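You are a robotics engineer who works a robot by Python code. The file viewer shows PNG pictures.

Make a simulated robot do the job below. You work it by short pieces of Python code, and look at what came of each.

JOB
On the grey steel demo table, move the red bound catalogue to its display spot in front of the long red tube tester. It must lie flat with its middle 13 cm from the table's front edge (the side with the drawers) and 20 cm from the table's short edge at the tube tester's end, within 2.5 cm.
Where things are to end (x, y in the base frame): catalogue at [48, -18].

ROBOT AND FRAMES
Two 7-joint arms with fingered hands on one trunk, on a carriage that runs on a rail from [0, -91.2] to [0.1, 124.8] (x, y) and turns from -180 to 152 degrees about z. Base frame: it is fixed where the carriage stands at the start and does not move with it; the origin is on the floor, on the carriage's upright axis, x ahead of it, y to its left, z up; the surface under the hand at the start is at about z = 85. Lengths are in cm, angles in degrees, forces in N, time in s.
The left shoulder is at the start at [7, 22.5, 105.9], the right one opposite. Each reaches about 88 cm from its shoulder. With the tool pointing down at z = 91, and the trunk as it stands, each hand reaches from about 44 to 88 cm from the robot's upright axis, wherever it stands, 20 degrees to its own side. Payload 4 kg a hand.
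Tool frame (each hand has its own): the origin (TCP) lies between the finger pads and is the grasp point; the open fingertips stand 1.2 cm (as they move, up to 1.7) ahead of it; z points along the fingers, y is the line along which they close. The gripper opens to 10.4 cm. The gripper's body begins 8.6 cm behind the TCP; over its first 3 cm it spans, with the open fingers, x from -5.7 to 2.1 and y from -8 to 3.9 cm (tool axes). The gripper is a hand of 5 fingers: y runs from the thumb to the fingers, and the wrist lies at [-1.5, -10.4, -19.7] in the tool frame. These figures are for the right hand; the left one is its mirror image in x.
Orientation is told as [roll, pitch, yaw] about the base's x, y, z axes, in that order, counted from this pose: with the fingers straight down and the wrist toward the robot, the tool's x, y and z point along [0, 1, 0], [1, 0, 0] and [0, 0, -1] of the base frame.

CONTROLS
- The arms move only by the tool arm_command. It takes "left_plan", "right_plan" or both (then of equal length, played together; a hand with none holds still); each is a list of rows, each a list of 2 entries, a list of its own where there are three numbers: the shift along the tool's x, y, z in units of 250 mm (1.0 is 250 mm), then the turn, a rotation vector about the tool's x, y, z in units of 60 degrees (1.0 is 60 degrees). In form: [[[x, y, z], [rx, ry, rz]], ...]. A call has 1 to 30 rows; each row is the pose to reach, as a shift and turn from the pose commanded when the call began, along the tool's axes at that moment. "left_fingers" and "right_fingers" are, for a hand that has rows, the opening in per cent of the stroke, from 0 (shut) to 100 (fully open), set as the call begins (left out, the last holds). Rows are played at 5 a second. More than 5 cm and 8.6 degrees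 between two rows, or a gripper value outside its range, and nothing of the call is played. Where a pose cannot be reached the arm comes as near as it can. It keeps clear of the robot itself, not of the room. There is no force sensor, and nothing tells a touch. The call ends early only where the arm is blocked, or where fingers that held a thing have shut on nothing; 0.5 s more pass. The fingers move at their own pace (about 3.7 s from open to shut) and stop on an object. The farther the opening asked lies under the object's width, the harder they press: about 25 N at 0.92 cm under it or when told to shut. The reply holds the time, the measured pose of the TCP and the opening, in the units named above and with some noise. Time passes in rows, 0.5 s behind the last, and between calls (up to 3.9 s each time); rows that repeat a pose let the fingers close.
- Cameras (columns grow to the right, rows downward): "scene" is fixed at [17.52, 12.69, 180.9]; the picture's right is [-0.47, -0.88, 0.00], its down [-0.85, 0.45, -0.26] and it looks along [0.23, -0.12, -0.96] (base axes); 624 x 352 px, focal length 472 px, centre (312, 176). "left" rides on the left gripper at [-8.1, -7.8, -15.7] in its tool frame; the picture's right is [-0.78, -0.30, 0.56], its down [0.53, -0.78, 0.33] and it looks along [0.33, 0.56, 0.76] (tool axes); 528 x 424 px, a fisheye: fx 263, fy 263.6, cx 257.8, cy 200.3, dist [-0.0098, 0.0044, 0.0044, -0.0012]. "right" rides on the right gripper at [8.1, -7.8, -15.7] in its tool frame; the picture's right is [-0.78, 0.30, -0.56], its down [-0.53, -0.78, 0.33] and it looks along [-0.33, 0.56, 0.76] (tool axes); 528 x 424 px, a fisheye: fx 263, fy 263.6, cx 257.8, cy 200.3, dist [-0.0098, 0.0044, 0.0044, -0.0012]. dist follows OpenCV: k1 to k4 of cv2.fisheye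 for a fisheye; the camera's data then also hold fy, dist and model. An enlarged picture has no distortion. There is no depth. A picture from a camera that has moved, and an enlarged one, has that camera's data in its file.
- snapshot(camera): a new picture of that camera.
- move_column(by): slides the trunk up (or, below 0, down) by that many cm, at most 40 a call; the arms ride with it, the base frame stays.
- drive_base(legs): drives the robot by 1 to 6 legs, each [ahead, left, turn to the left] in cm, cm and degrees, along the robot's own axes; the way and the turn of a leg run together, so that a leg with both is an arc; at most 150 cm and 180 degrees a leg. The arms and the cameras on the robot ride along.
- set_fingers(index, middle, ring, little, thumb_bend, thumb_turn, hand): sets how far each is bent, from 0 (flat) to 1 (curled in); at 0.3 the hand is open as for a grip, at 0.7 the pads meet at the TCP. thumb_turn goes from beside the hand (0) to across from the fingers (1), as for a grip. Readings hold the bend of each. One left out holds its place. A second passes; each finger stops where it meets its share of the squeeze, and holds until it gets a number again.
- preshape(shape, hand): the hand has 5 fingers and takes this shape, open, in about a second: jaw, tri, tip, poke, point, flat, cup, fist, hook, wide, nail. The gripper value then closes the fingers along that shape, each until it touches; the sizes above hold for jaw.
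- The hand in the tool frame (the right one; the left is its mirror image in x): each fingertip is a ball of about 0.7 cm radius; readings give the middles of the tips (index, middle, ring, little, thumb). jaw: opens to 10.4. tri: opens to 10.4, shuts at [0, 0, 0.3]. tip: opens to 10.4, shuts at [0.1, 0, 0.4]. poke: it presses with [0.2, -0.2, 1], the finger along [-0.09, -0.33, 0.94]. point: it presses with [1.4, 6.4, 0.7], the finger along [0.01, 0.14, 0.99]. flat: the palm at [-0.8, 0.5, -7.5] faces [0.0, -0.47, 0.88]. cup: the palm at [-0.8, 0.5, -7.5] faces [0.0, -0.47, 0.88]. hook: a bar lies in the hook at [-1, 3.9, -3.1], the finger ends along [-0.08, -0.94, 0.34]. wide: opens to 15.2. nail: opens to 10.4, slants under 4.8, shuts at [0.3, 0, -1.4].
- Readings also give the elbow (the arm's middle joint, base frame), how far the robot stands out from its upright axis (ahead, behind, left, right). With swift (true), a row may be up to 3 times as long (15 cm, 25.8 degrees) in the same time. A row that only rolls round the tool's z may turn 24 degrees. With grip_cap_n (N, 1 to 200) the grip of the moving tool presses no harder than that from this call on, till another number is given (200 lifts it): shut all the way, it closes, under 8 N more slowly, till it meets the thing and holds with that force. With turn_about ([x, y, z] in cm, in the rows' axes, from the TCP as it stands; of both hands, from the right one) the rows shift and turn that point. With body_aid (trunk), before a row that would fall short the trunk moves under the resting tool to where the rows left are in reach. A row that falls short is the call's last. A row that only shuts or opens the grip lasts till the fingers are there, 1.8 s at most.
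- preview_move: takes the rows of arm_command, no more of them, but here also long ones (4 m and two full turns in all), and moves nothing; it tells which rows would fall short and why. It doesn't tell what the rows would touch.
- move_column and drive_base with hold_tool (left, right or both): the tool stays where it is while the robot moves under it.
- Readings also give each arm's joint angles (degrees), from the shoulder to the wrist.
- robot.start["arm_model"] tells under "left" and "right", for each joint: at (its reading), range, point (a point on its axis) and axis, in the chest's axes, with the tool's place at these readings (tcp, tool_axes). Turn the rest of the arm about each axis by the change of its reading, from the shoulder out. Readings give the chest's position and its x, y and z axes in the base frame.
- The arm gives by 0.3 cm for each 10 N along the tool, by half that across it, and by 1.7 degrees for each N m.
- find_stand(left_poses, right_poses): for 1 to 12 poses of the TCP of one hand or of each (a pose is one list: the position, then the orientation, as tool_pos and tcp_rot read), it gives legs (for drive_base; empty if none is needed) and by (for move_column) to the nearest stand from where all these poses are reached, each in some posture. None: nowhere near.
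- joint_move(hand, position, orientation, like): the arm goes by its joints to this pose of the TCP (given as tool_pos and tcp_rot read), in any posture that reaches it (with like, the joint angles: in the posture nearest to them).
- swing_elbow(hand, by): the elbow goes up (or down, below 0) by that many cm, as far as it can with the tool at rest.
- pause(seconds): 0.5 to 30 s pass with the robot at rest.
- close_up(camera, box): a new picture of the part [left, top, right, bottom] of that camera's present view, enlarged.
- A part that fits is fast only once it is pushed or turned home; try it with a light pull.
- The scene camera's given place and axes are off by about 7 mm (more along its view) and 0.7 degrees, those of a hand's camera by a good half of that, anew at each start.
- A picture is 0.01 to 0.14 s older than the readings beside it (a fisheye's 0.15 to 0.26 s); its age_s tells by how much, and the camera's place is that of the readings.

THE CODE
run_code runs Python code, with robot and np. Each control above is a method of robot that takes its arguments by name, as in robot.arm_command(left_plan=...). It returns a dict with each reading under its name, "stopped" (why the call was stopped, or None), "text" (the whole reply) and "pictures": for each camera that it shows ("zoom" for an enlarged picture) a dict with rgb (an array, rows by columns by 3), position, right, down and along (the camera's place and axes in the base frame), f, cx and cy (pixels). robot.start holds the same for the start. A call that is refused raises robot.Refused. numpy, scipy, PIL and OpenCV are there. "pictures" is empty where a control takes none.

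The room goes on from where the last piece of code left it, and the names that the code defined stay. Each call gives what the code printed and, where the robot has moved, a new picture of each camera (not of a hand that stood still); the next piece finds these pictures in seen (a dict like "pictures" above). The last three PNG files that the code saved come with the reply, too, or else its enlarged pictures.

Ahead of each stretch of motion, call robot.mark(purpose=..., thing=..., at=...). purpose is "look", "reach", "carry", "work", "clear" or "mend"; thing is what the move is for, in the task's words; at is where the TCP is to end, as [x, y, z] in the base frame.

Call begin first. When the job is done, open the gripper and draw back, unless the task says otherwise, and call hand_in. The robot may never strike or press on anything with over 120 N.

Request:
begin()

```text
The code runs in /workdir/runs/start0.
t: 0.0
left_tool_pos: [49.8, 30.26, 105.44]
left_tcp_rot: [0.1, 0.0, 0.1]
left_finger_gap: 10.41
left_shape: jaw
left_bend: [0.3, 0.3, 0.3, 0.3, 0.3, 0.97]
left_fingertips: [[-0.59, 5.83, 0.23], [1.08, 5.89, 0.41], [2.75, 5.96, 0.01], [4.28, 5.75, -1.95], [0.05, -5.87, 0.17]]
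left_joint angles: [84.6, 62.6, -45.5, 115.0, 75.6, -102.3, 43.6]
left_elbow: [23.7, 52.08, 106.1]
right_tool_pos: [61.18, -12.52, 104.03]
right_tcp_rot: [0.0, 0.0, 0.0]
right_finger_gap: 10.36
right_shape: jaw
right_bend: [0.3, 0.3, 0.3, 0.3, 0.3, 0.97]
right_fingertips: [[0.6, 5.82, 0.3], [-1.07, 5.88, 0.36], [-2.8, 5.93, -0.01], [-4.26, 5.68, -1.9], [-0.01, -5.88, 0.25]]
right_joint angles: [103.4, 34.1, -77.5, 93.6, -109.3, 90.1, -122.6]
right_elbow: [35.28, -39.95, 112.9]
trunk travel left (down, up): [-55.4, 38.6]
robot x, y, heading: [-0.2, 0.12, -0.3]
stands out: [68.8, 22.8, 146.8, 113.2]
chest position: [-0.02, 0.04, 105.84]
chest axes: [[1.0, 0.0, 0.0], [0.0, 1.0, 0.0], [0.0, 0.0, 1.0]]
at 0 s; pictures: scene, right, left
```

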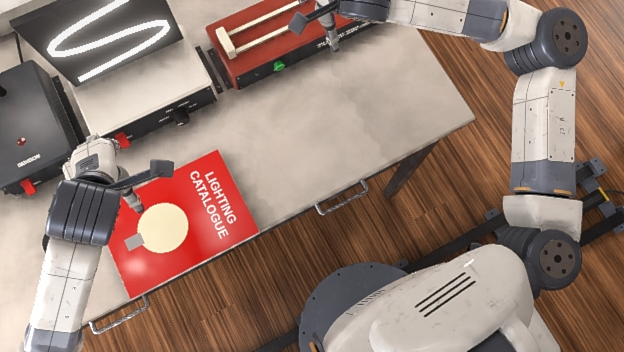

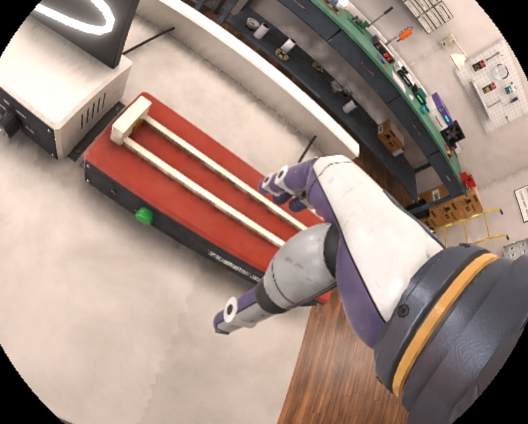

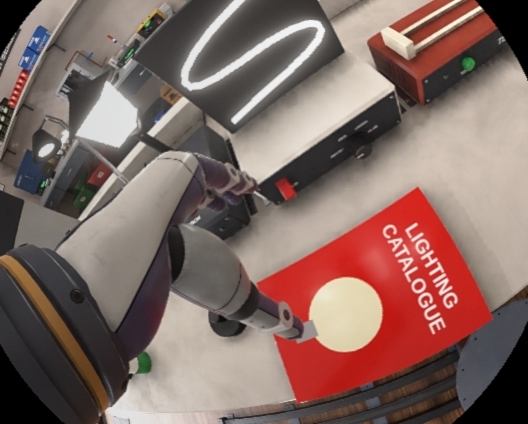

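```python
import cv2, json
from PIL import Image
S=robot.start
print({k:v for k,v in S.items() if k not in('pictures','text')})
for k,p in S['pictures'].items():
    print(k,{a:b for a,b in p.items() if a!='rgb'})
def save(p,name,s=2):
    im=Image.fromarray(np.asarray(p['rgb']).astype(np.uint8)); im=im.resize((int(im.width*s),int(im.height*s)),Image.LANCZOS); im.save(name)
save(S['pictures']['scene'],'scene0.png',2.5)
save(S['pictures']['left'],'left0.png',2.5)
save(S['pictures']['right'],'right0.png',2.5)
```

```text
{'stopped': None, 't': 0.0, 'left_tool_pos': [49.8, 30.26, 105.44], 'left_tcp_rot': [0.1, 0.0, 0.1], 'left_finger_gap': 10.41, 'left_shape': 'jaw', 'left_bend': [0.3, 0.3, 0.3, 0.3, 0.3, 0.97], 'left_fingertips': [[-0.59, 5.83, 0.23], [1.08, 5.89, 0.41], [2.75, 5.96, 0.01], [4.28, 5.75, -1.95], [0.05, -5.87, 0.17]], 'left_joint angles': [84.6, 62.6, -45.5, 115.0, 75.6, -102.3, 43.6], 'left_elbow': [23.7, 52.08, 106.1], 'right_tool_pos': [61.18, -12.52, 104.03], 'right_tcp_rot': [0.0, 0.0, 0.0], 'right_finger_gap': 10.36, 'right_shape': 'jaw', 'right_bend': [0.3, 0.3, 0.3, 0.3, 0.3, 0.97], 'right_fingertips': [[0.6, 5.82, 0.3], [-1.07, 5.88, 0.36], [-2.8, 5.93, -0.01], [-4.26, 5.68, -1.9], [-0.01, -5.88, 0.25]], 'right_joint angles': [103.4, 34.1, -77.5, 93.6, -109.3, 90.1, -122.6], 'right_elbow': [35.28, -39.95, 112.9], 'trunk travel left (down, up)': [-55.4, 38.6], 'robot x, y, heading': [-0.2, 0.12, -0.3], 'stands out': [68.8, 22.8, 146.8, 113.2], 'chest position': [-0.02, 0.04, 105.84], 'chest axes': [[1.0, 0.0, 0.0], [0.0, 1.0, 0.0], [0.0, 0.0, 1.0]], 'arm_model': {'left': {'at': [84.58, 62.56, -45.51, 115.02, 75.58, -102.31, 43.6], 'range': [[-66.0, 170.0], [-23.0, 147.0], [-147.0, 147.0], [2.0, 144.0], [-164.0, 164.0], [-115.0, 115.0], [-172.0, 172.0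]], 'point': [[7.0, 15.5, 0.0], [7.0, 22.5, 0.0], [11.68, 31.55, -0.44], [23.99, 52.02, -0.2], [29.88, 46.45, 6.36], [39.4, 31.81, 19.34], [42.71, 31.8, 14.95]], 'axis': [[0.0, -1.0, 0.0], [0.0944, 0.0, 0.9955], [-0.4587, -0.8875, 0.0435], [0.5518, -0.3229, -0.7689], [-0.4371, 0.6732, -0.5964], [-0.5505, -0.7247, -0.4145], [-0.6017, 0.0001, 0.7987]], 'slides': [False, False, False, False, False, False, False], 'tcp': [49.84, 30.3, -0.38], 'tool_axes': [[-0.0005, 1.0, -0.0005], [1.0, 0.0005, -0.0001], [-0.0001, -0.0005, -1.0]]}, 'right': {'at': [103.41, 34.11, -77.46, 93.6, -109.35, 90.06, -122.62], 'range': [[-66.0, 170.0], [-23.0, 147.0], [-147.0, 147.0], [2.0, 144.0], [-164.0, 164.0], [-115.0, 115.0], [-172.0, 172.0]], 'point': [[7.0, -15.5, 0.0], [7.0, -22.5, 0.0], [15.21, -28.22, 1.96], [35.35, -39.95, 7.2], [41.42, -32.35, 10.96], [50.79, -14.03, 18.04], [54.1, -14.02, 13.65]], 'axis': [[0.0, -1.0, 0.0], [0.2319, 0.0, -0.9727], [0.8054, -0.5607, 0.192], [-0.3448, -0.1798, 0.9213], [0.4305, 0.8419, 0.3254], [-0.6728, 0.5396, -0.5061], [0.6012, 0.0002, -0.7991]], 'slides': [False, False, False, False, False, False, False], 'tcp': [61.22, -12.52, -1.69], 'tool_axes': [[0.0005, 1.0, 0.0005], [1.0, -0.0005, -0.0008], [-0.0008, 0.0005, -1.0]]}}}
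scene {'position': array([ 17.52,  12.69, 180.9 ]), 'right': array([-0.4703, -0.8825,  0.    ]), 'down': array([-0.851 ,  0.4535, -0.2648]), 'along': array([ 0.2337, -0.1246, -0.9643]), 'f': 471.5, 'cx': 312.0, 'cy': 176.0, 'age_s': 0.03}
right {'position': array([ 53.49,  -4.34, 120.  ]), 'right': array([ 0.295 , -0.7775,  0.5553]), 'down': array([-0.7776, -0.5331, -0.3332]), 'along': array([ 0.5551, -0.3336, -0.7619]), 'f': 263.0, 'cx': 257.8, 'cy': 200.3, 'fy': 263.6, 'dist': array([-0.0098,  0.0044,  0.0044, -0.0012]), 'model': 'fisheye', 'age_s': 0.233}
left {'position': array([ 42.08,  22.19, 121.16]), 'right': array([-0.2962, -0.7771, -0.5555]), 'down': array([-0.7766,  0.5344, -0.3335]), 'along': array([ 0.556 ,  0.3325, -0.7617]), 'f': 263.0, 'cx': 257.8, 'cy': 200.3, 'fy': 263.6, 'dist': array([-0.0098,  0.0044,  0.0044, -0.0012]), 'model': 'fisheye', 'age_s': 0.213}
at 0 s; pictures: scene0.png, left0.png, right0.png
```

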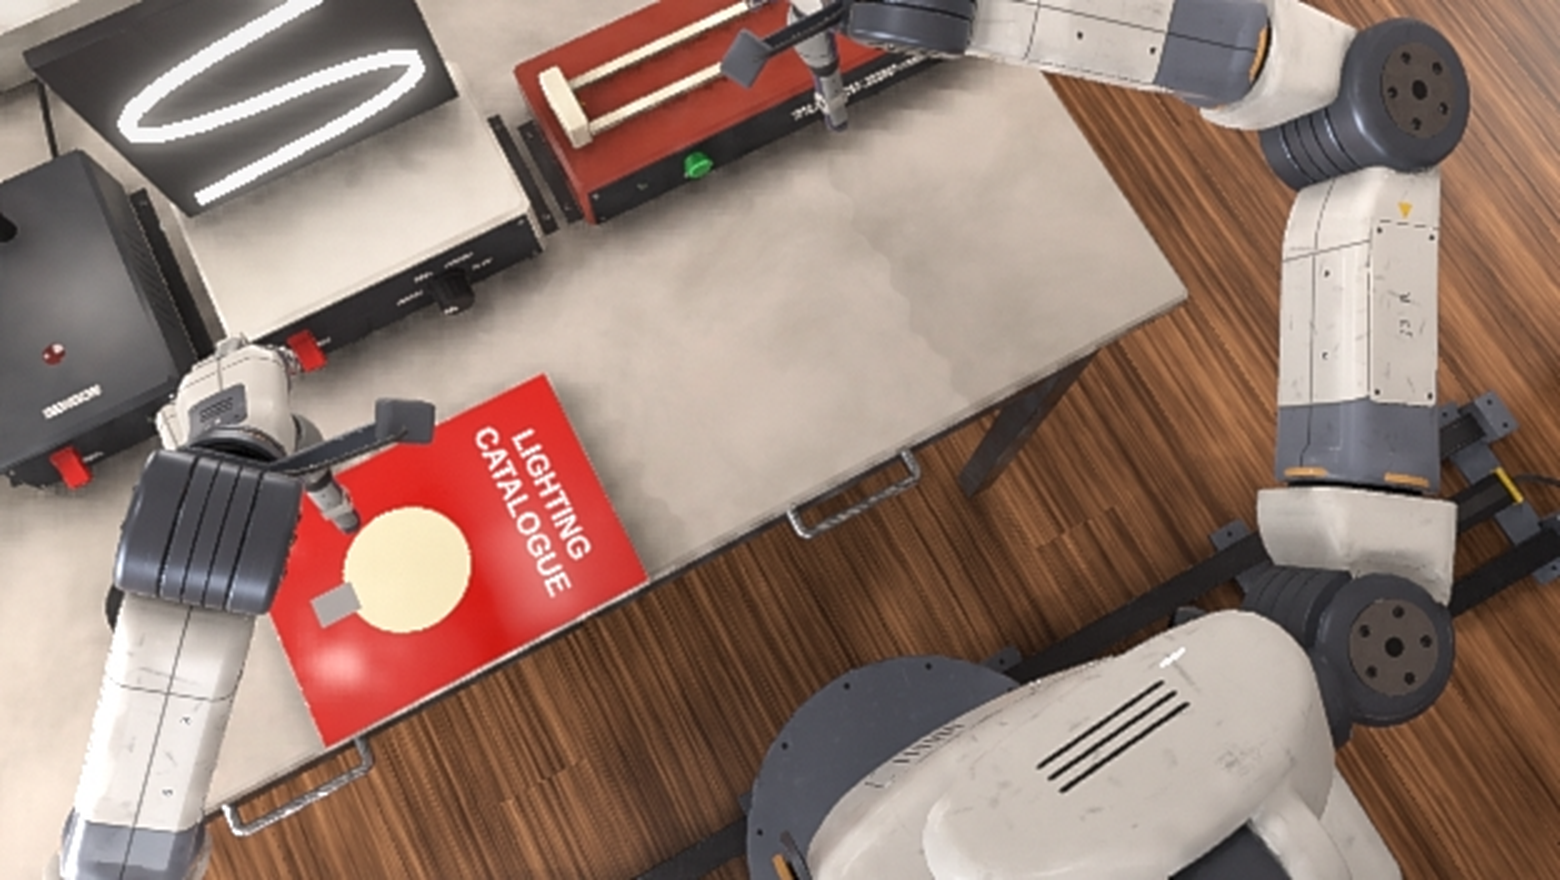

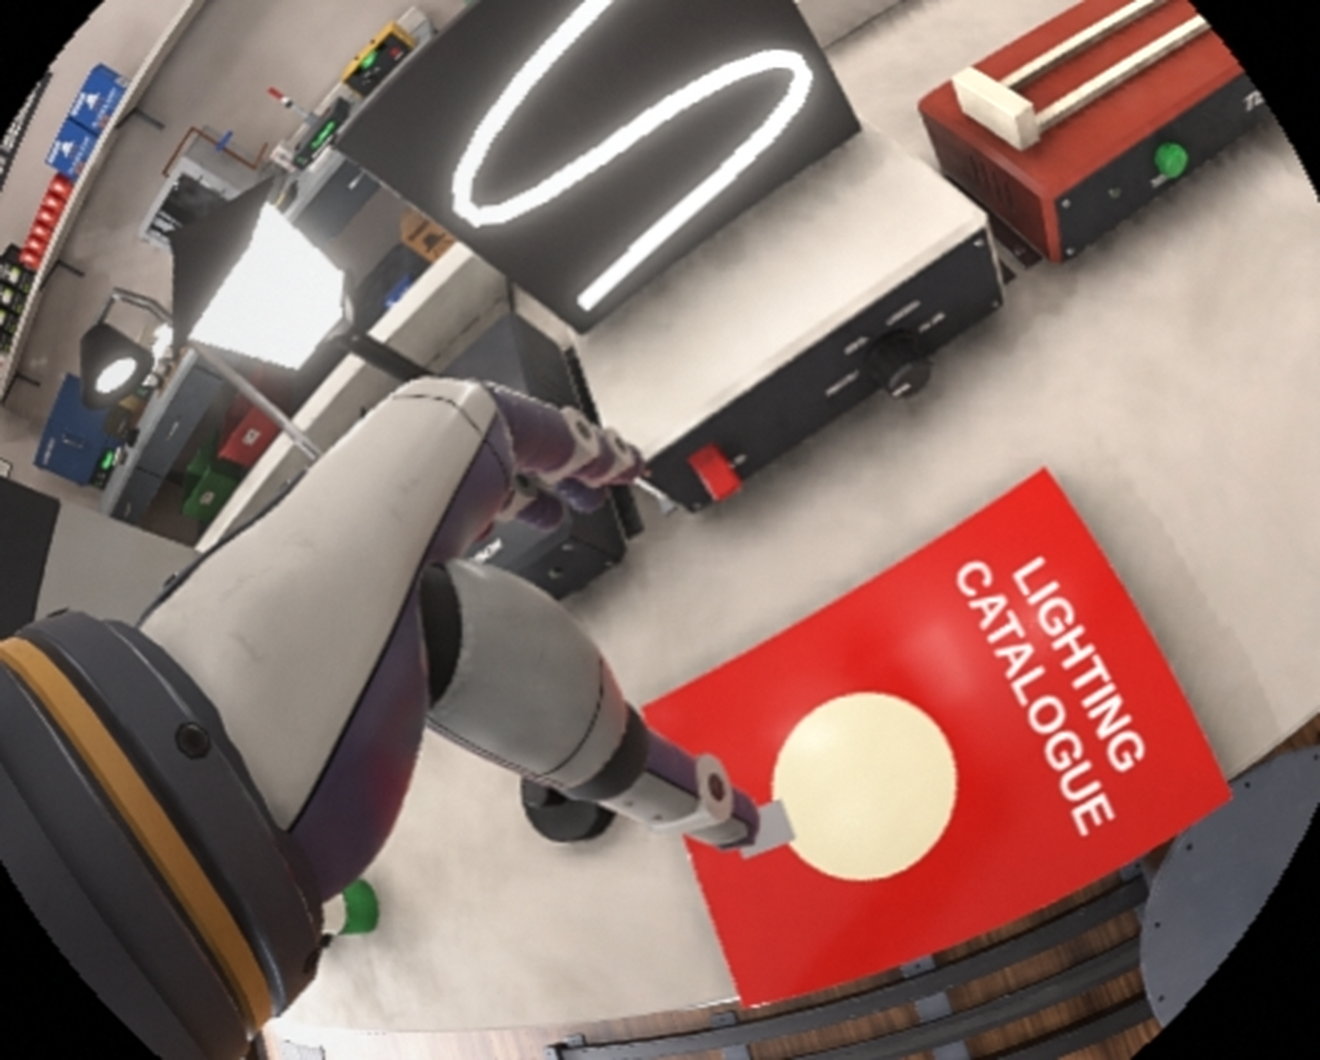

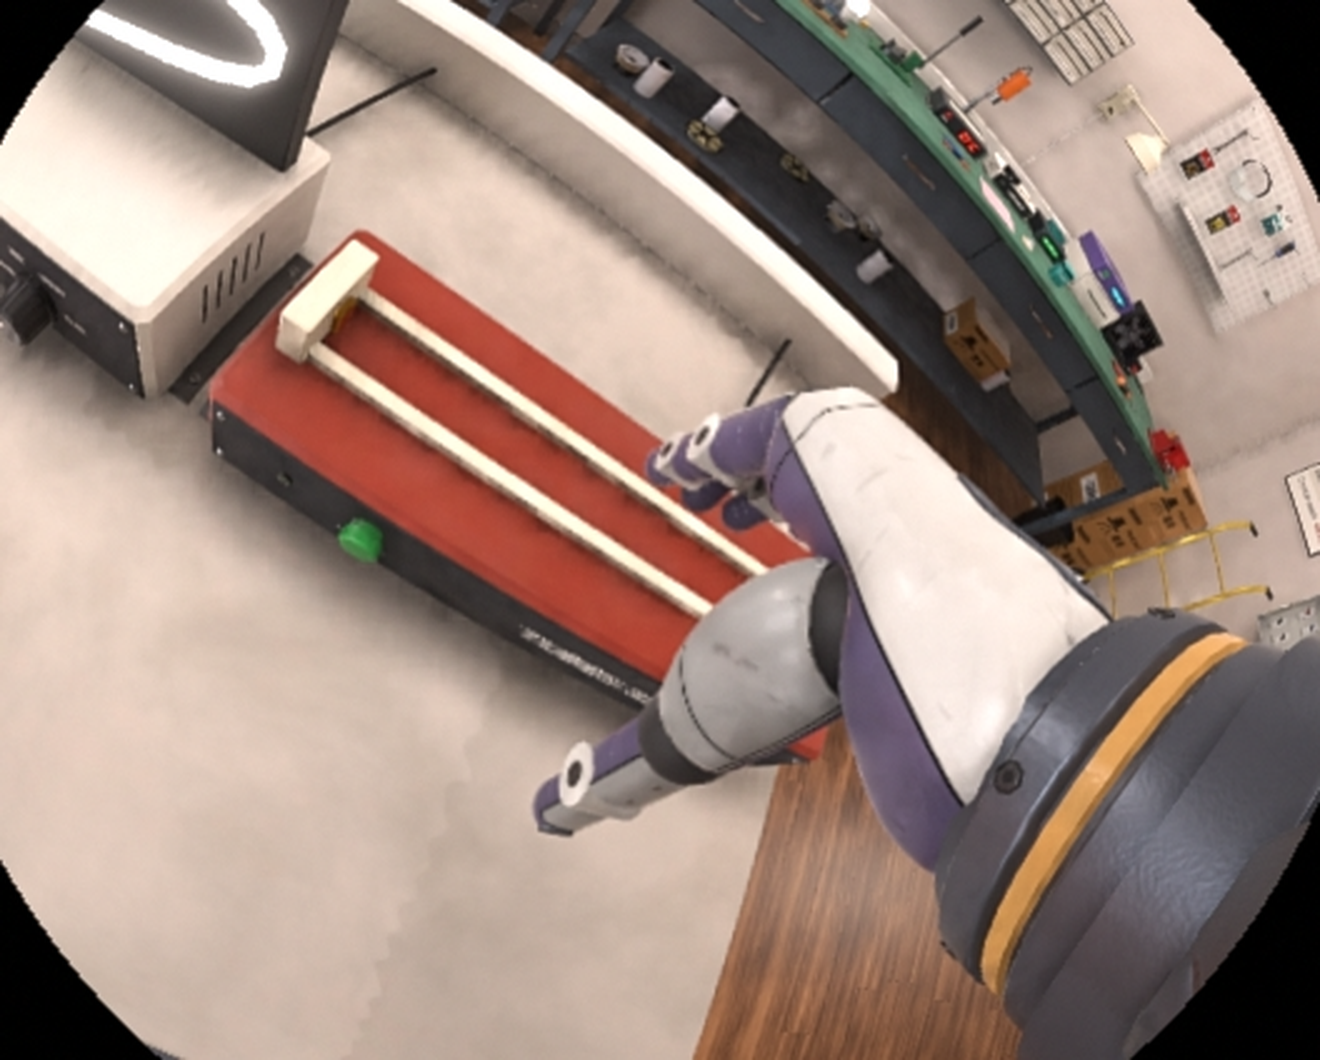

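```python
def ray(p,u,v):
    if p.get('model')=='fisheye':
        K=np.array([[p['f'],0,p['cx']],[0,p['fy'],p['cy']],[0,0,1.]])
        xd=(u-p['cx'])/p['f']; yd=(v-p['cy'])/p['fy']; td=np.hypot(xd,yd); k=p['dist']; th=td
        for i in range(30):
            th=th-(th*(1+k[0]*th**2+k[1]*th**4+k[2]*th**6+k[3]*th**8)-td)/(1+3*k[0]*th**2+5*k[1]*th**4+7*k[2]*th**6+9*k[3]*th**8)
        d=np.array([np.sin(th)*xd/td,np.sin(th)*yd/td,np.cos(th)])
    else:
        d=np.array([(u-p['cx'])/p['f'],(v-p['cy'])/p['f'],1])
    r=d[0]*np.array(p['right'])+d[1]*np.array(p['down'])+d[2]*np.array(p['along'])
    return np.array(p['position'],float),r/np.linalg.norm(r)
def onz(p,u,v,z):
    o,r=ray(p,u,v); return o+r*(z-o[2])/r[2]
def proj(p,X):
    d=np.array(X,float)-p['position']; c=np.array([d@p['right'],d@p['down'],d@p['along']])
    if p.get('model')=='fisheye':
        rr=np.hypot(c[0],c[1]); th=np.arctan2(rr,c[2]); k=p['dist']; td=th*(1+k[0]*th**2+k[1]*th**4+k[2]*th**6+k[3]*th**8)
        return np.array([p['cx']+p['f']*td*c[0]/rr,p['cy']+p['fy']*td*c[1]/rr])
    return np.array([p['cx']+p['f']*c[0]/c[2],p['cy']+p['f']*c[1]/c[2]])
def tri(*rs):
    A=np.zeros((3,3));b=np.zeros(3)
    for o,r in rs:
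        M=np.eye(3)-np.outer(r,r);A+=M;b+=M@o
    X=np.linalg.solve(A,b)
    return X,[np.linalg.norm(np.cross(X-o,r)) for o,r in rs]
np.set_printoptions(precision=2,suppress=True)
P=S['pictures'];sc=P['scene'];L=P['left'];R=P['right']
for n,a,b in [('far right',(544,374),(1045,466)),('near right',(648,581),(1231,797)),('near left',(327,747),(745,1007)),('circle',(407,569),(865,786)),('green',(697,165),(1171,160)),('tester corner',(591,223),(1058,264)),('neon corner',(541,250),(1002,306))]:
    print(n,tri(ray(sc,a[0]/2.5,a[1]/2.5),ray(L,b[0]/2.5,b[1]/2.5)), onz(sc,a[0]/2.5,a[1]/2.5,85))
print('far left',onz(L,643/2.5,707/2.5,87))
for n,a in [('corner',(1187,296)),('short',(1043,72)),('front',(660,576)),('front',(210,812)),('knob',(455,305)),('switch',(312,368))]:
    print(n,onz(sc,a[0]/2.5,a[1]/2.5,85))
print('puck',onz(L,568/2.5,810/2.5,85))
z1=robot.close_up(camera='scene',box=[190,130,310,260])['pictures']['zoom']
z2=robot.close_up(camera='scene',box=[80,230,200,340])['pictures']['zoom']
z3=robot.close_up(camera='left',box=[230,170,520,420])['pictures']['zoom']
```

```text
far right (array([53.38, 15.3 , 89.58]), [np.float64(0.24349859662135653), np.float64(0.24349859662137355)]) [55.45 15.39 85.  ]
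near right (array([34.65, 15.3 , 88.55]), [np.float64(0.03135114576368567), np.float64(0.03135114576369237)]) [35.29 15.43 85.  ]
near left (array([34.77, 42.49, 87.32]), [np.float64(0.3694667763623992), np.float64(0.36946677636238223)]) [35.41 43.57 85.  ]
circle (array([44.18, 31.17, 88.93]), [np.float64(0.438049002097931), np.float64(0.43804900209792724)]) [45.46 32.41 85.  ]
green (array([63.65, -4.23, 90.48]), [np.float64(0.44772945367412564), np.float64(0.44772945367414374)]) [66.97 -5.19 85.  ]
tester corner (array([64.73,  5.71, 86.88]), [np.float64(0.5732873374674491), np.float64(0.5732873374674291)]) [66.31  5.72 85.  ]
neon corner (array([64.65, 10.59, 86.65]), [np.float64(0.5244593560359522), np.float64(0.5244593560359387)]) [66.03 10.74 85.  ]
far left [54.08 42.15 87.  ]
corner [ 35.56 -37.19  85.  ]
short [ 60.43 -37.68  85.  ]
front [35.2  14.38 85.  ]
front [35.14 53.44 85.  ]
knob [64.84 19.55 85.  ]
switch [65.3  32.73 85.  ]
puck [50.34 51.73 85.  ]
at 0 s; pictures: 002_zoom.png, 003_zoom.png, 004_zoom.png
```

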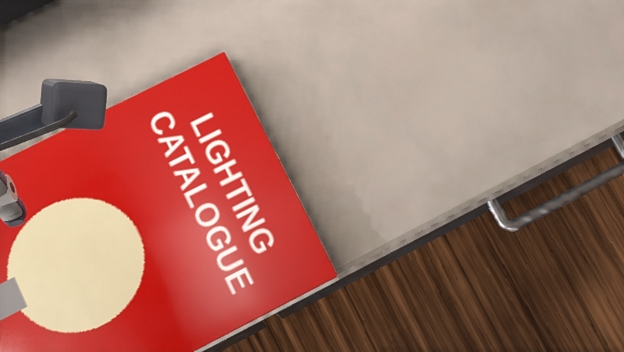

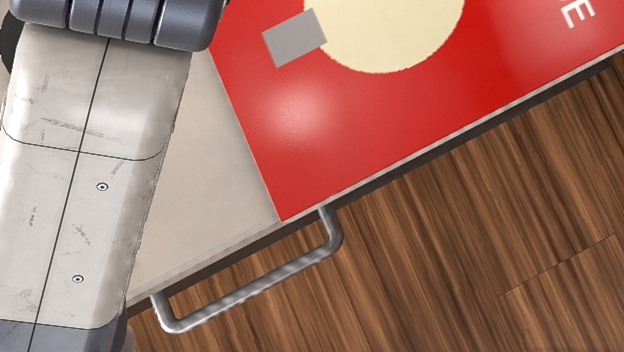

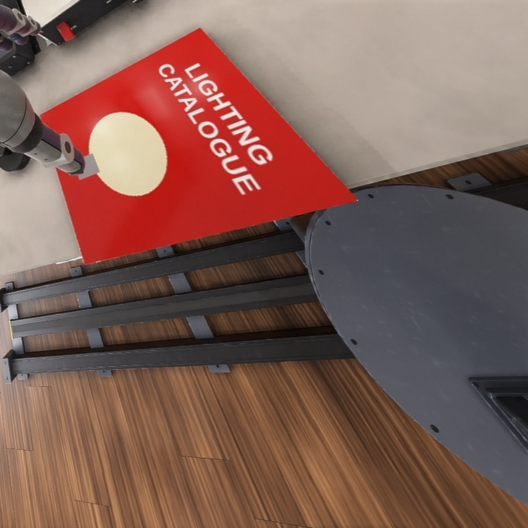

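```python
z4=robot.close_up(camera='left',box=[190,270,290,360])['pictures']['zoom']
z5=robot.close_up(camera='scene',box=[225,205,295,250])['pictures']['zoom']
z6=robot.close_up(camera='scene',box=[10,190,130,290])['pictures']['zoom']
save(z4,'a.png',2);save(z5,'b.png',2);save(z6,'c.png',2)
for z in (z4,z5,z6): print({a:b for a,b in z.items() if a!='rgb'},z['rgb'].shape)
```

```text
{'position': array([ 42.08,  22.19, 121.16]), 'right': array([-0.3 , -0.78, -0.56]), 'down': array([-0.78,  0.53, -0.33]), 'along': array([ 0.56,  0.33, -0.76]), 'f': 1184.5, 'cx': 360.2, 'cy': -320.4, 'age_s': 0.213} (528, 528, 3)
{'position': array([ 17.52,  12.69, 180.9 ]), 'right': array([-0.47, -0.88,  0.  ]), 'down': array([-0.85,  0.45, -0.26]), 'along': array([ 0.23, -0.12, -0.96]), 'f': 3688.2, 'cx': 718.8, 'cy': -226.8, 'age_s': 0.03} (352, 624, 3)
{'position': array([ 17.52,  12.69, 180.9 ]), 'right': array([-0.47, -0.88,  0.  ]), 'down': array([-0.85,  0.45, -0.26]), 'along': array([ 0.23, -0.12, -0.96]), 'f': 1659.7, 'cx': 1098.2, 'cy': -49.3, 'age_s': 0.03} (352, 624, 3)
at 0 s; pictures: a.png, b.png, c.png
```

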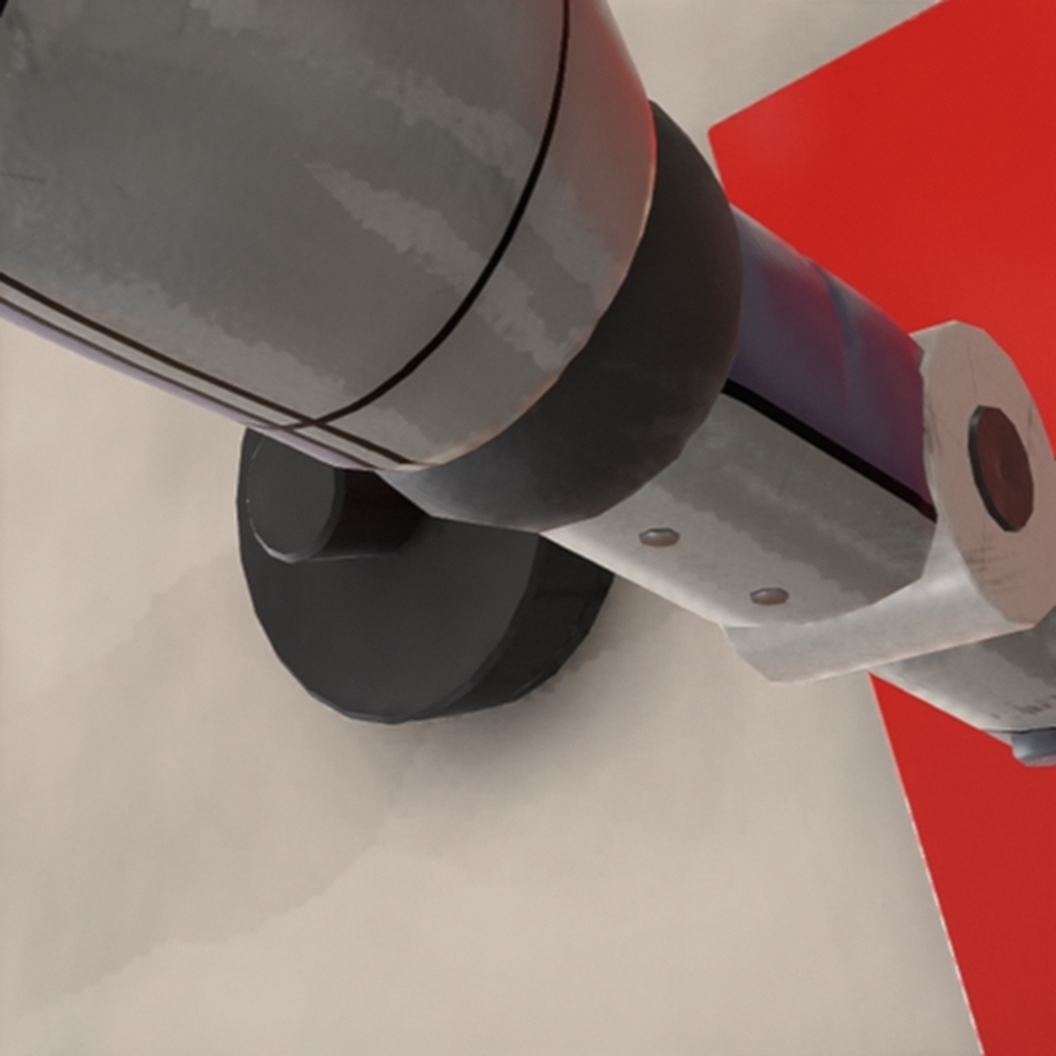

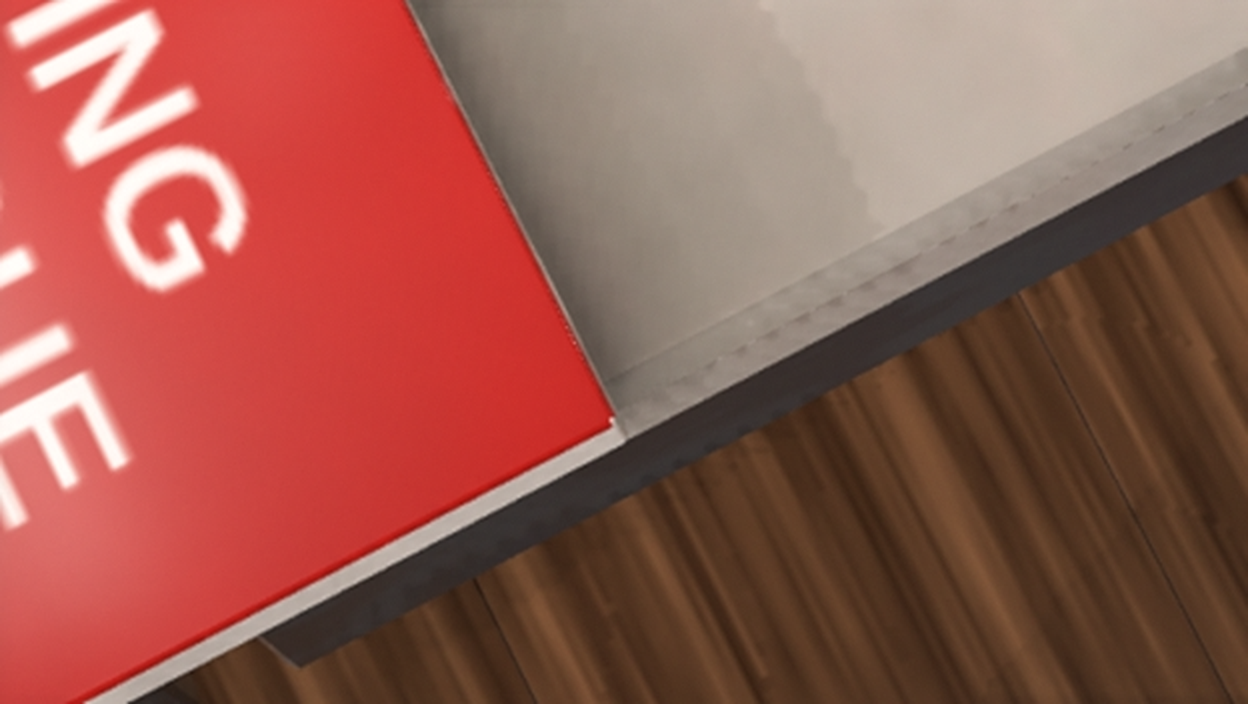

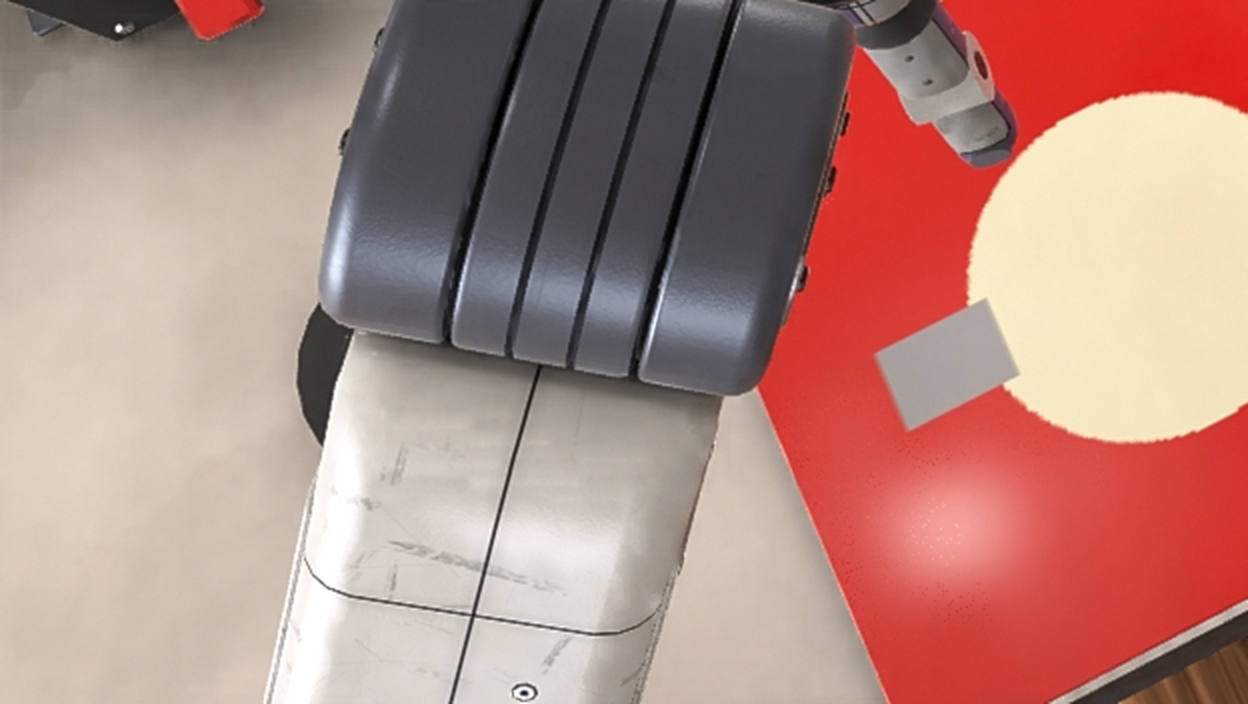

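```python
# thickness from the near face
for zt in (86.5,87,87.5):
    a=onz(z5,300/2,584/2,zt); 
    o,r=ray(z5,310/2,609/2); t=(a[0]-o[0])/r[0]; print(zt,a,o+t*r)
print('table top edge',onz(z5,900/2,228/2,85),onz(z5,915/2,255/2,85),onz(z5,925/2,285/2,85))
for z in (85,86.5,87):
  print(z,'puck',[onz(z4,u/2,v/2,z) for u,v in [(612,580),(580,655),(520,700),(238,500),(390,720),(535,570),(290,500)]])
  print('book left edge',[onz(z4,u/2,v/2,z) for u,v in [(708,131),(870,680),(983,1054)]])
  print('book left edge scene',[onz(z6,u/2,v/2,z) for u,v in [(757,388),(889,703)]], 'puck',onz(z6,296/2,375/2,z))
z7=robot.close_up(camera='left',box=[255,350,335,423])['pictures']['zoom']
z8=robot.close_up(camera='left',box=[455,270,527,345])['pictures']['zoom']
z9=robot.close_up(camera='left',box=[100,320,200,423])['pictures']['zoom']
save(z7,'a.png',2);save(z8,'b.png',2);save(z9,'c.png',2)
```

```text
86.5 [35.1  19.79 86.5 ] [35.1  19.96 84.6 ]
87 [35.01 19.75 87.  ] [35.01 19.92 85.11]
87.5 [34.91 19.71 87.5 ] [34.91 19.88 85.62]
table top edge [35.88 10.91 85.  ] [35.47 10.9  85.  ] [35.06 10.96 85.  ]
85 puck [array([48.82, 47.81, 85.  ]), array([47.98, 48.81, 85.  ]), array([47.74, 50.23, 85.  ]), array([52.91, 55.62, 85.  ]), array([48.32, 53.07, 85.  ]), array([49.5 , 49.31, 85.  ]), array([52.46, 54.37, 85.  ])]
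book left edge [array([54.77, 43.48, 85.  ]), array([45.92, 43.58, 85.  ]), array([40.98, 43.6 , 85.  ])]
book left edge scene [array([47.43, 43.72, 85.  ]), array([37.43, 43.7 , 85.  ])] puck [54.03 55.31 85.  ]
86.5 puck [array([48.54, 46.75, 86.5 ]), array([47.74, 47.71, 86.5 ]), array([47.51, 49.07, 86.5 ]), array([52.46, 54.23, 86.5 ]), array([48.06, 51.79, 86.5 ]), array([49.19, 48.18, 86.5 ]), array([52.03, 53.04, 86.5 ])]
book left edge [array([54.25, 42.59, 86.5 ]), array([45.76, 42.69, 86.5 ]), array([41.02, 42.71, 86.5 ])]
book left edge scene [array([46.96, 43.23, 86.5 ]), array([37.11, 43.22, 86.5 ])] puck [53.46 54.64 86.5 ]
87 puck [array([48.45, 46.39, 87.  ]), array([47.66, 47.34, 87.  ]), array([47.43, 48.68, 87.  ]), array([52.31, 53.77, 87.  ]), array([47.98, 51.36, 87.  ]), array([49.09, 47.81, 87.  ]), array([51.89, 52.59, 87.  ])]
book left edge [array([54.07, 42.3 , 87.  ]), array([45.71, 42.4 , 87.  ]), array([41.04, 42.41, 87.  ])]
book left edge scene [array([46.81, 43.07, 87.  ]), array([37.01, 43.05, 87.  ])] puck [53.27 54.42 87.  ]
at 0 s; pictures: a.png, b.png, c.png
```

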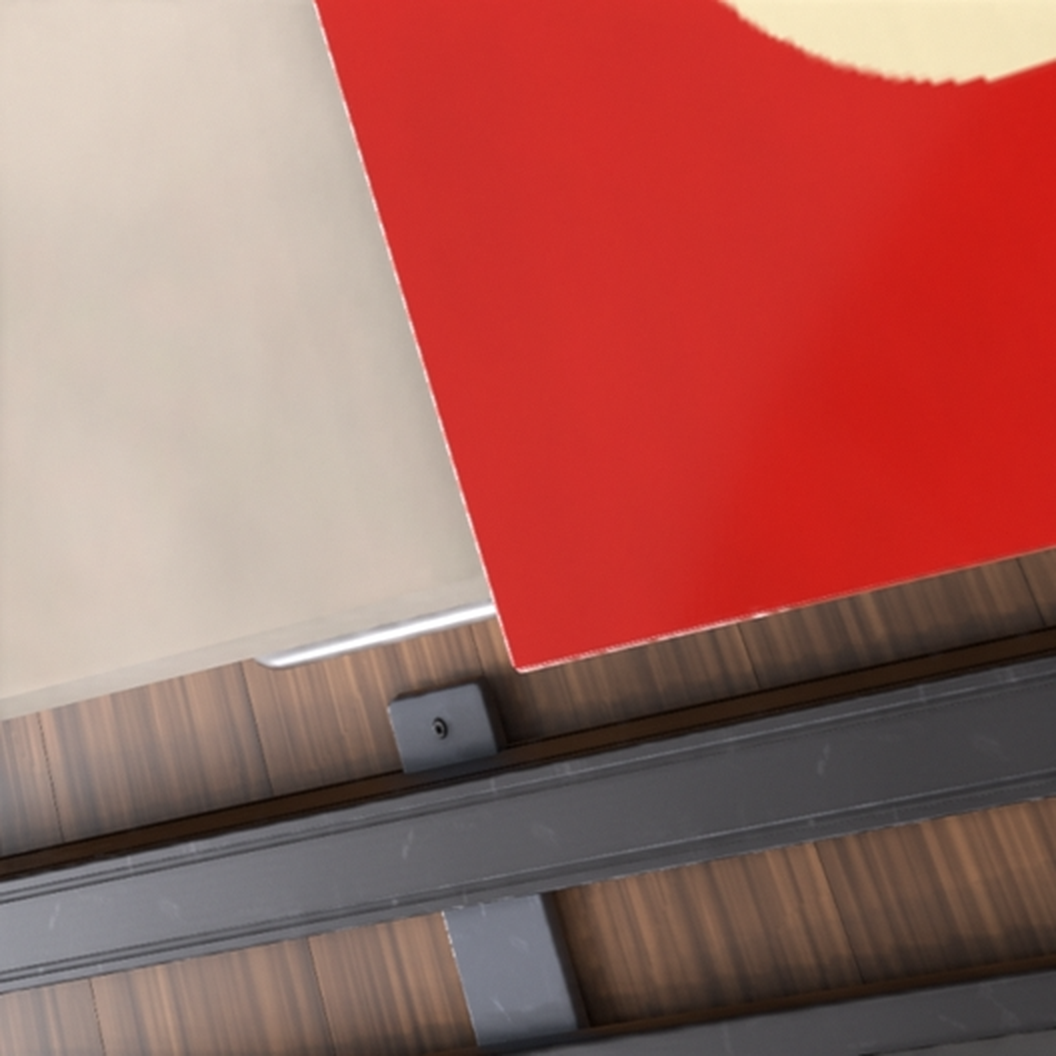

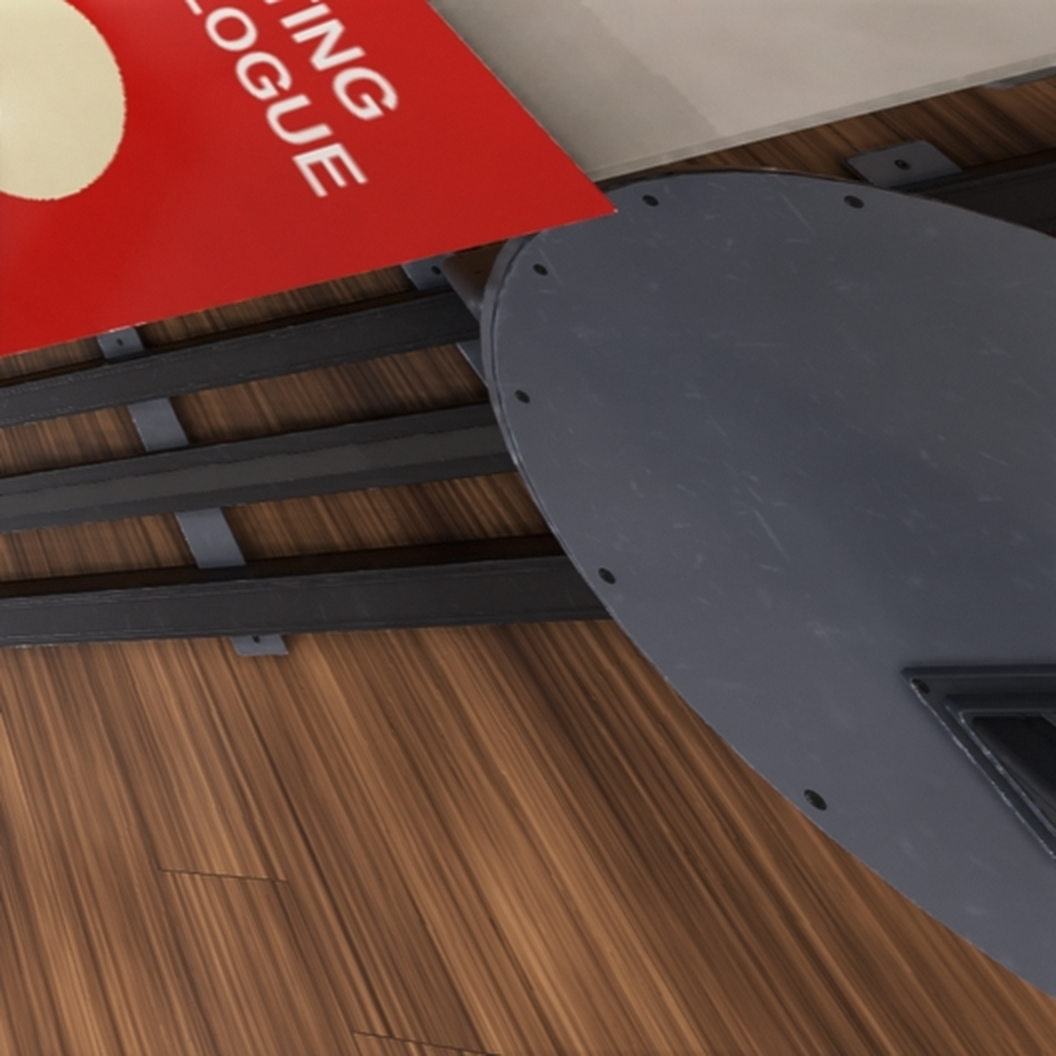

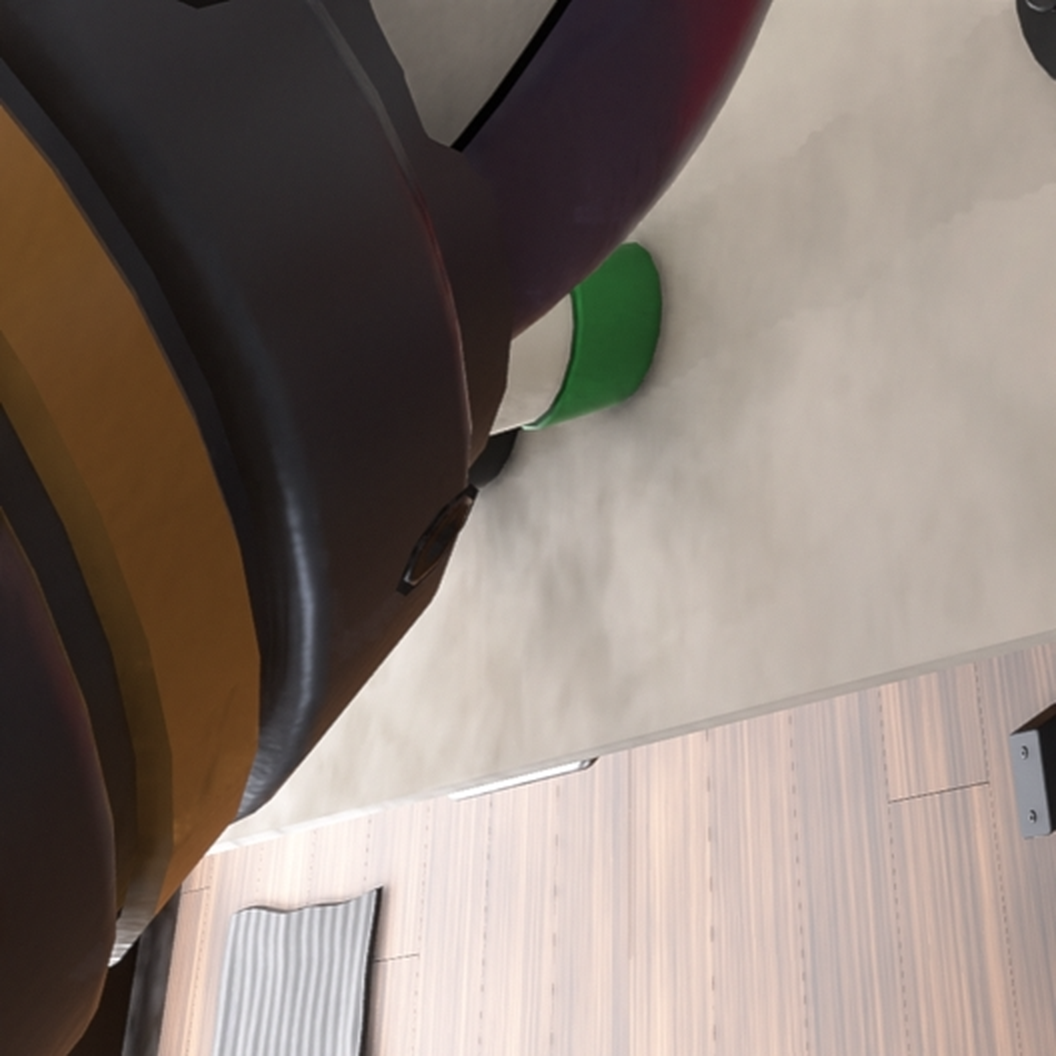

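```python
from scipy.spatial.transform import Rotation as Rot
from scipy.optimize import least_squares
def fitc(pts):
    pts=np.array(pts)[:,:2]
    r=least_squares(lambda c:np.hypot(pts[:,0]-c[0],pts[:,1]-c[1])-c[2],[50,50,3]); return r.x,np.abs(r.fun).max()
top=[(246,432),(237,500),(244,570),(270,640),(305,688),(350,714),(400,721),(450,700),(490,660),(520,605),(540,545)]
bot=[(612,580),(598,622),(575,662),(545,688),(510,704)]
print('bottom',fitc([onz(z4,u/2,v/2,85) for u,v in bot]))
for z in (86.5,87,87.5): print(z,fitc([onz(z4,u/2,v/2,z) for u,v in top]))
for z in (88,89,90): print('stem',onz(z4,292/2,495/2,z))
print('near left',onz(z7,518/2,671/2,87),'near right',onz(z8,618/2,210/2,87),'far right',onz(z3,200,27.5,87),'far left',onz(z4,354,65.5,87))
print('table edge',onz(z7,100/2,697/2,84.6),onz(z8,800/2,135/2,84.6),onz(z8,1040/2,70/2,84.6))
print('right cam short edge',onz(R,779/2.5,775/2.5,85),onz(R,694/2.5,1055/2.5,85))
print('green L-R',tri(ray(L,1171/2.5,160/2.5),ray(R,360/2.5,540/2.5)))
print('screw L-R',tri(ray(L,1066/2.5,203/2.5),ray(R,219/2.5,415/2.5)),tri(ray(L,1067/2.5,251/2.5),ray(R,220/2.5,451/2.5)),tri(ray(L,994/2.5,303/2.5),ray(R,133/2.5,386/2.5)))
R0=np.array([[0,1,0],[1,0,0],[0,0,-1.]]).T
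def RM(rpy): return Rot.from_euler('xyz',rpy,degrees=True).as_matrix()@R0
def rows(cur,poses):
    p0,r0=np.array(cur[0]),RM(cur[1]); out=[]
    for p,r in poses:
        out.append([list(map(float,r0.T@(np.array(p)-p0)/25)),list(map(float,Rot.from_matrix(r0.T@RM(r)).as_rotvec(degrees=True)/60))])
    return out
curL=(np.array([49.82,30.28,105.45]),np.array([0,0,0.]))
pv=robot.preview_move(left_plan=rows(curL,[([43.2,44.4,93],[0,0,3]),([43.2,44.4,86.5],[0,0,3]),([45,20,86.5],[0,0,3]),([46,8,86.5],[0,0,3]),([47,-3.3,86.5],[0,0,3]),([47,0,100],[0,0,3])]))
print(pv['text'])
```

```text
bottom (array([50.45, 50.  ,  2.73]), np.float64(0.012352739500811172))
86.5 (array([51.46, 50.88,  3.51]), np.float64(0.034296794547597376))
87 (array([51.32, 50.47,  3.46]), np.float64(0.033802034592234076))
87.5 (array([51.19, 50.06,  3.41]), np.float64(0.03330727075282702))
stem [51.66 51.64 88.  ]
stem [51.37 50.75 89.  ]
stem [51.08 49.86 90.  ]
near left [34.48 42.41 87.  ] near right [34.33 14.88 87.  ] far right [53.97 14.84 87.  ] far left [54.07 42.3  87.  ]
table edge [34.88 52.02 84.6 ] [34.5   8.94 84.6 ] [34.57  3.55 84.6 ]
right cam short edge [ 65.49 -37.4   85.  ] [ 44.04 -37.13  85.  ]
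green L-R (array([63.86, -4.65, 89.89]), [np.float64(0.3007700660971808), np.float64(0.3007700660971754)])
screw L-R (array([64.65,  4.25, 91.18]), [np.float64(0.2375362725541096), np.float64(0.23753627255409798)]) (array([64.9 ,  4.36, 86.58]), [np.float64(0.19425547304545054), np.float64(0.19425547304548155)]) (array([64.89, 10.77, 86.59]), [np.float64(0.24007339102117847), np.float64(0.24007339102119188)])
every row is in reach
left fingertips at the last pose, as now bent (base frame): [[52.9, -0.3, 99.7], [52.9, 1.4, 99.6], [52.9, 3.1, 100.0], [52.5, 4.6, 101.9], [41.1, -0.3, 99.8]]
at 0 s; pictures: scene
```

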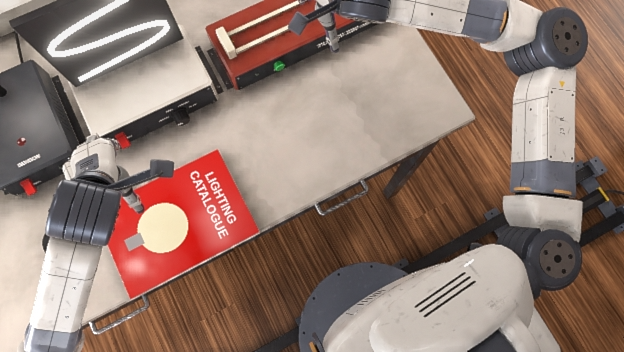

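```python
def ease(n): 
    t=np.arange(1,n+1)/n; return t*t*(3-2*t)
def bez(ps,s):
    ps=[np.array(p,float) for p in ps]
    while len(ps)>1: ps=[a*(1-s)+b*s for a,b in zip(ps,ps[1:])]
    return ps[0]
def goL(poses,**kw):
    global curL
    r=robot.arm_command(left_plan=rows(curL,poses),**kw)
    curL=(np.array(poses[-1][0],float),np.array(poses[-1][1],float))
    print({k:r[k] for k in ('stopped','t','left_tool_pos','left_tcp_rot','left_finger_gap','left_fingertips','left_joint angles','left_elbow')})
    return r
robot.mark(purpose='reach',thing='red bound catalogue',at=[43.0,44.4,86.5])
p0=curL[0].copy()
poses=[(bez([p0,[43.5,43.5,101],[43.0,44.4,91]],s),[0,0,4*s]) for s in ease(10)]
r1=goL(poses,left_fingers=62)
L1=robot.snapshot(camera='left')['pictures']['left']; save(L1,'l1.png',2.5)
print({a:b for a,b in L1.items() if a!='rgb'})
```

```text
{'stopped': None, 't': 2.4, 'left_tool_pos': [43.09, 44.34, 91.05], 'left_tcp_rot': [0.0, 0.2, 4.2], 'left_finger_gap': 6.43, 'left_fingertips': [[-0.63, 3.97, 0.46], [1.12, 3.92, 0.38], [2.69, 4.04, -0.03], [4.19, 4.18, -1.22], [-0.01, -4.02, 0.32]], 'left_joint angles': [61.0, 102.7, -55.7, 124.1, 79.5, -59.3, 32.6], 'left_elbow': [2.47, 55.72, 109.62]}
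{'position': array([ 35.99,  35.76, 106.84]), 'right': array([-0.24, -0.79, -0.56]), 'down': array([-0.81,  0.48, -0.33]), 'along': array([ 0.53,  0.37, -0.76]), 'f': 263.0, 'cx': 257.8, 'cy': 200.3, 'fy': 263.6, 'dist': array([-0.01,  0.  ,  0.  , -0.  ]), 'model': 'fisheye', 'age_s': 0.217}
at 2 s; pictures: scene, left, l1.png
```

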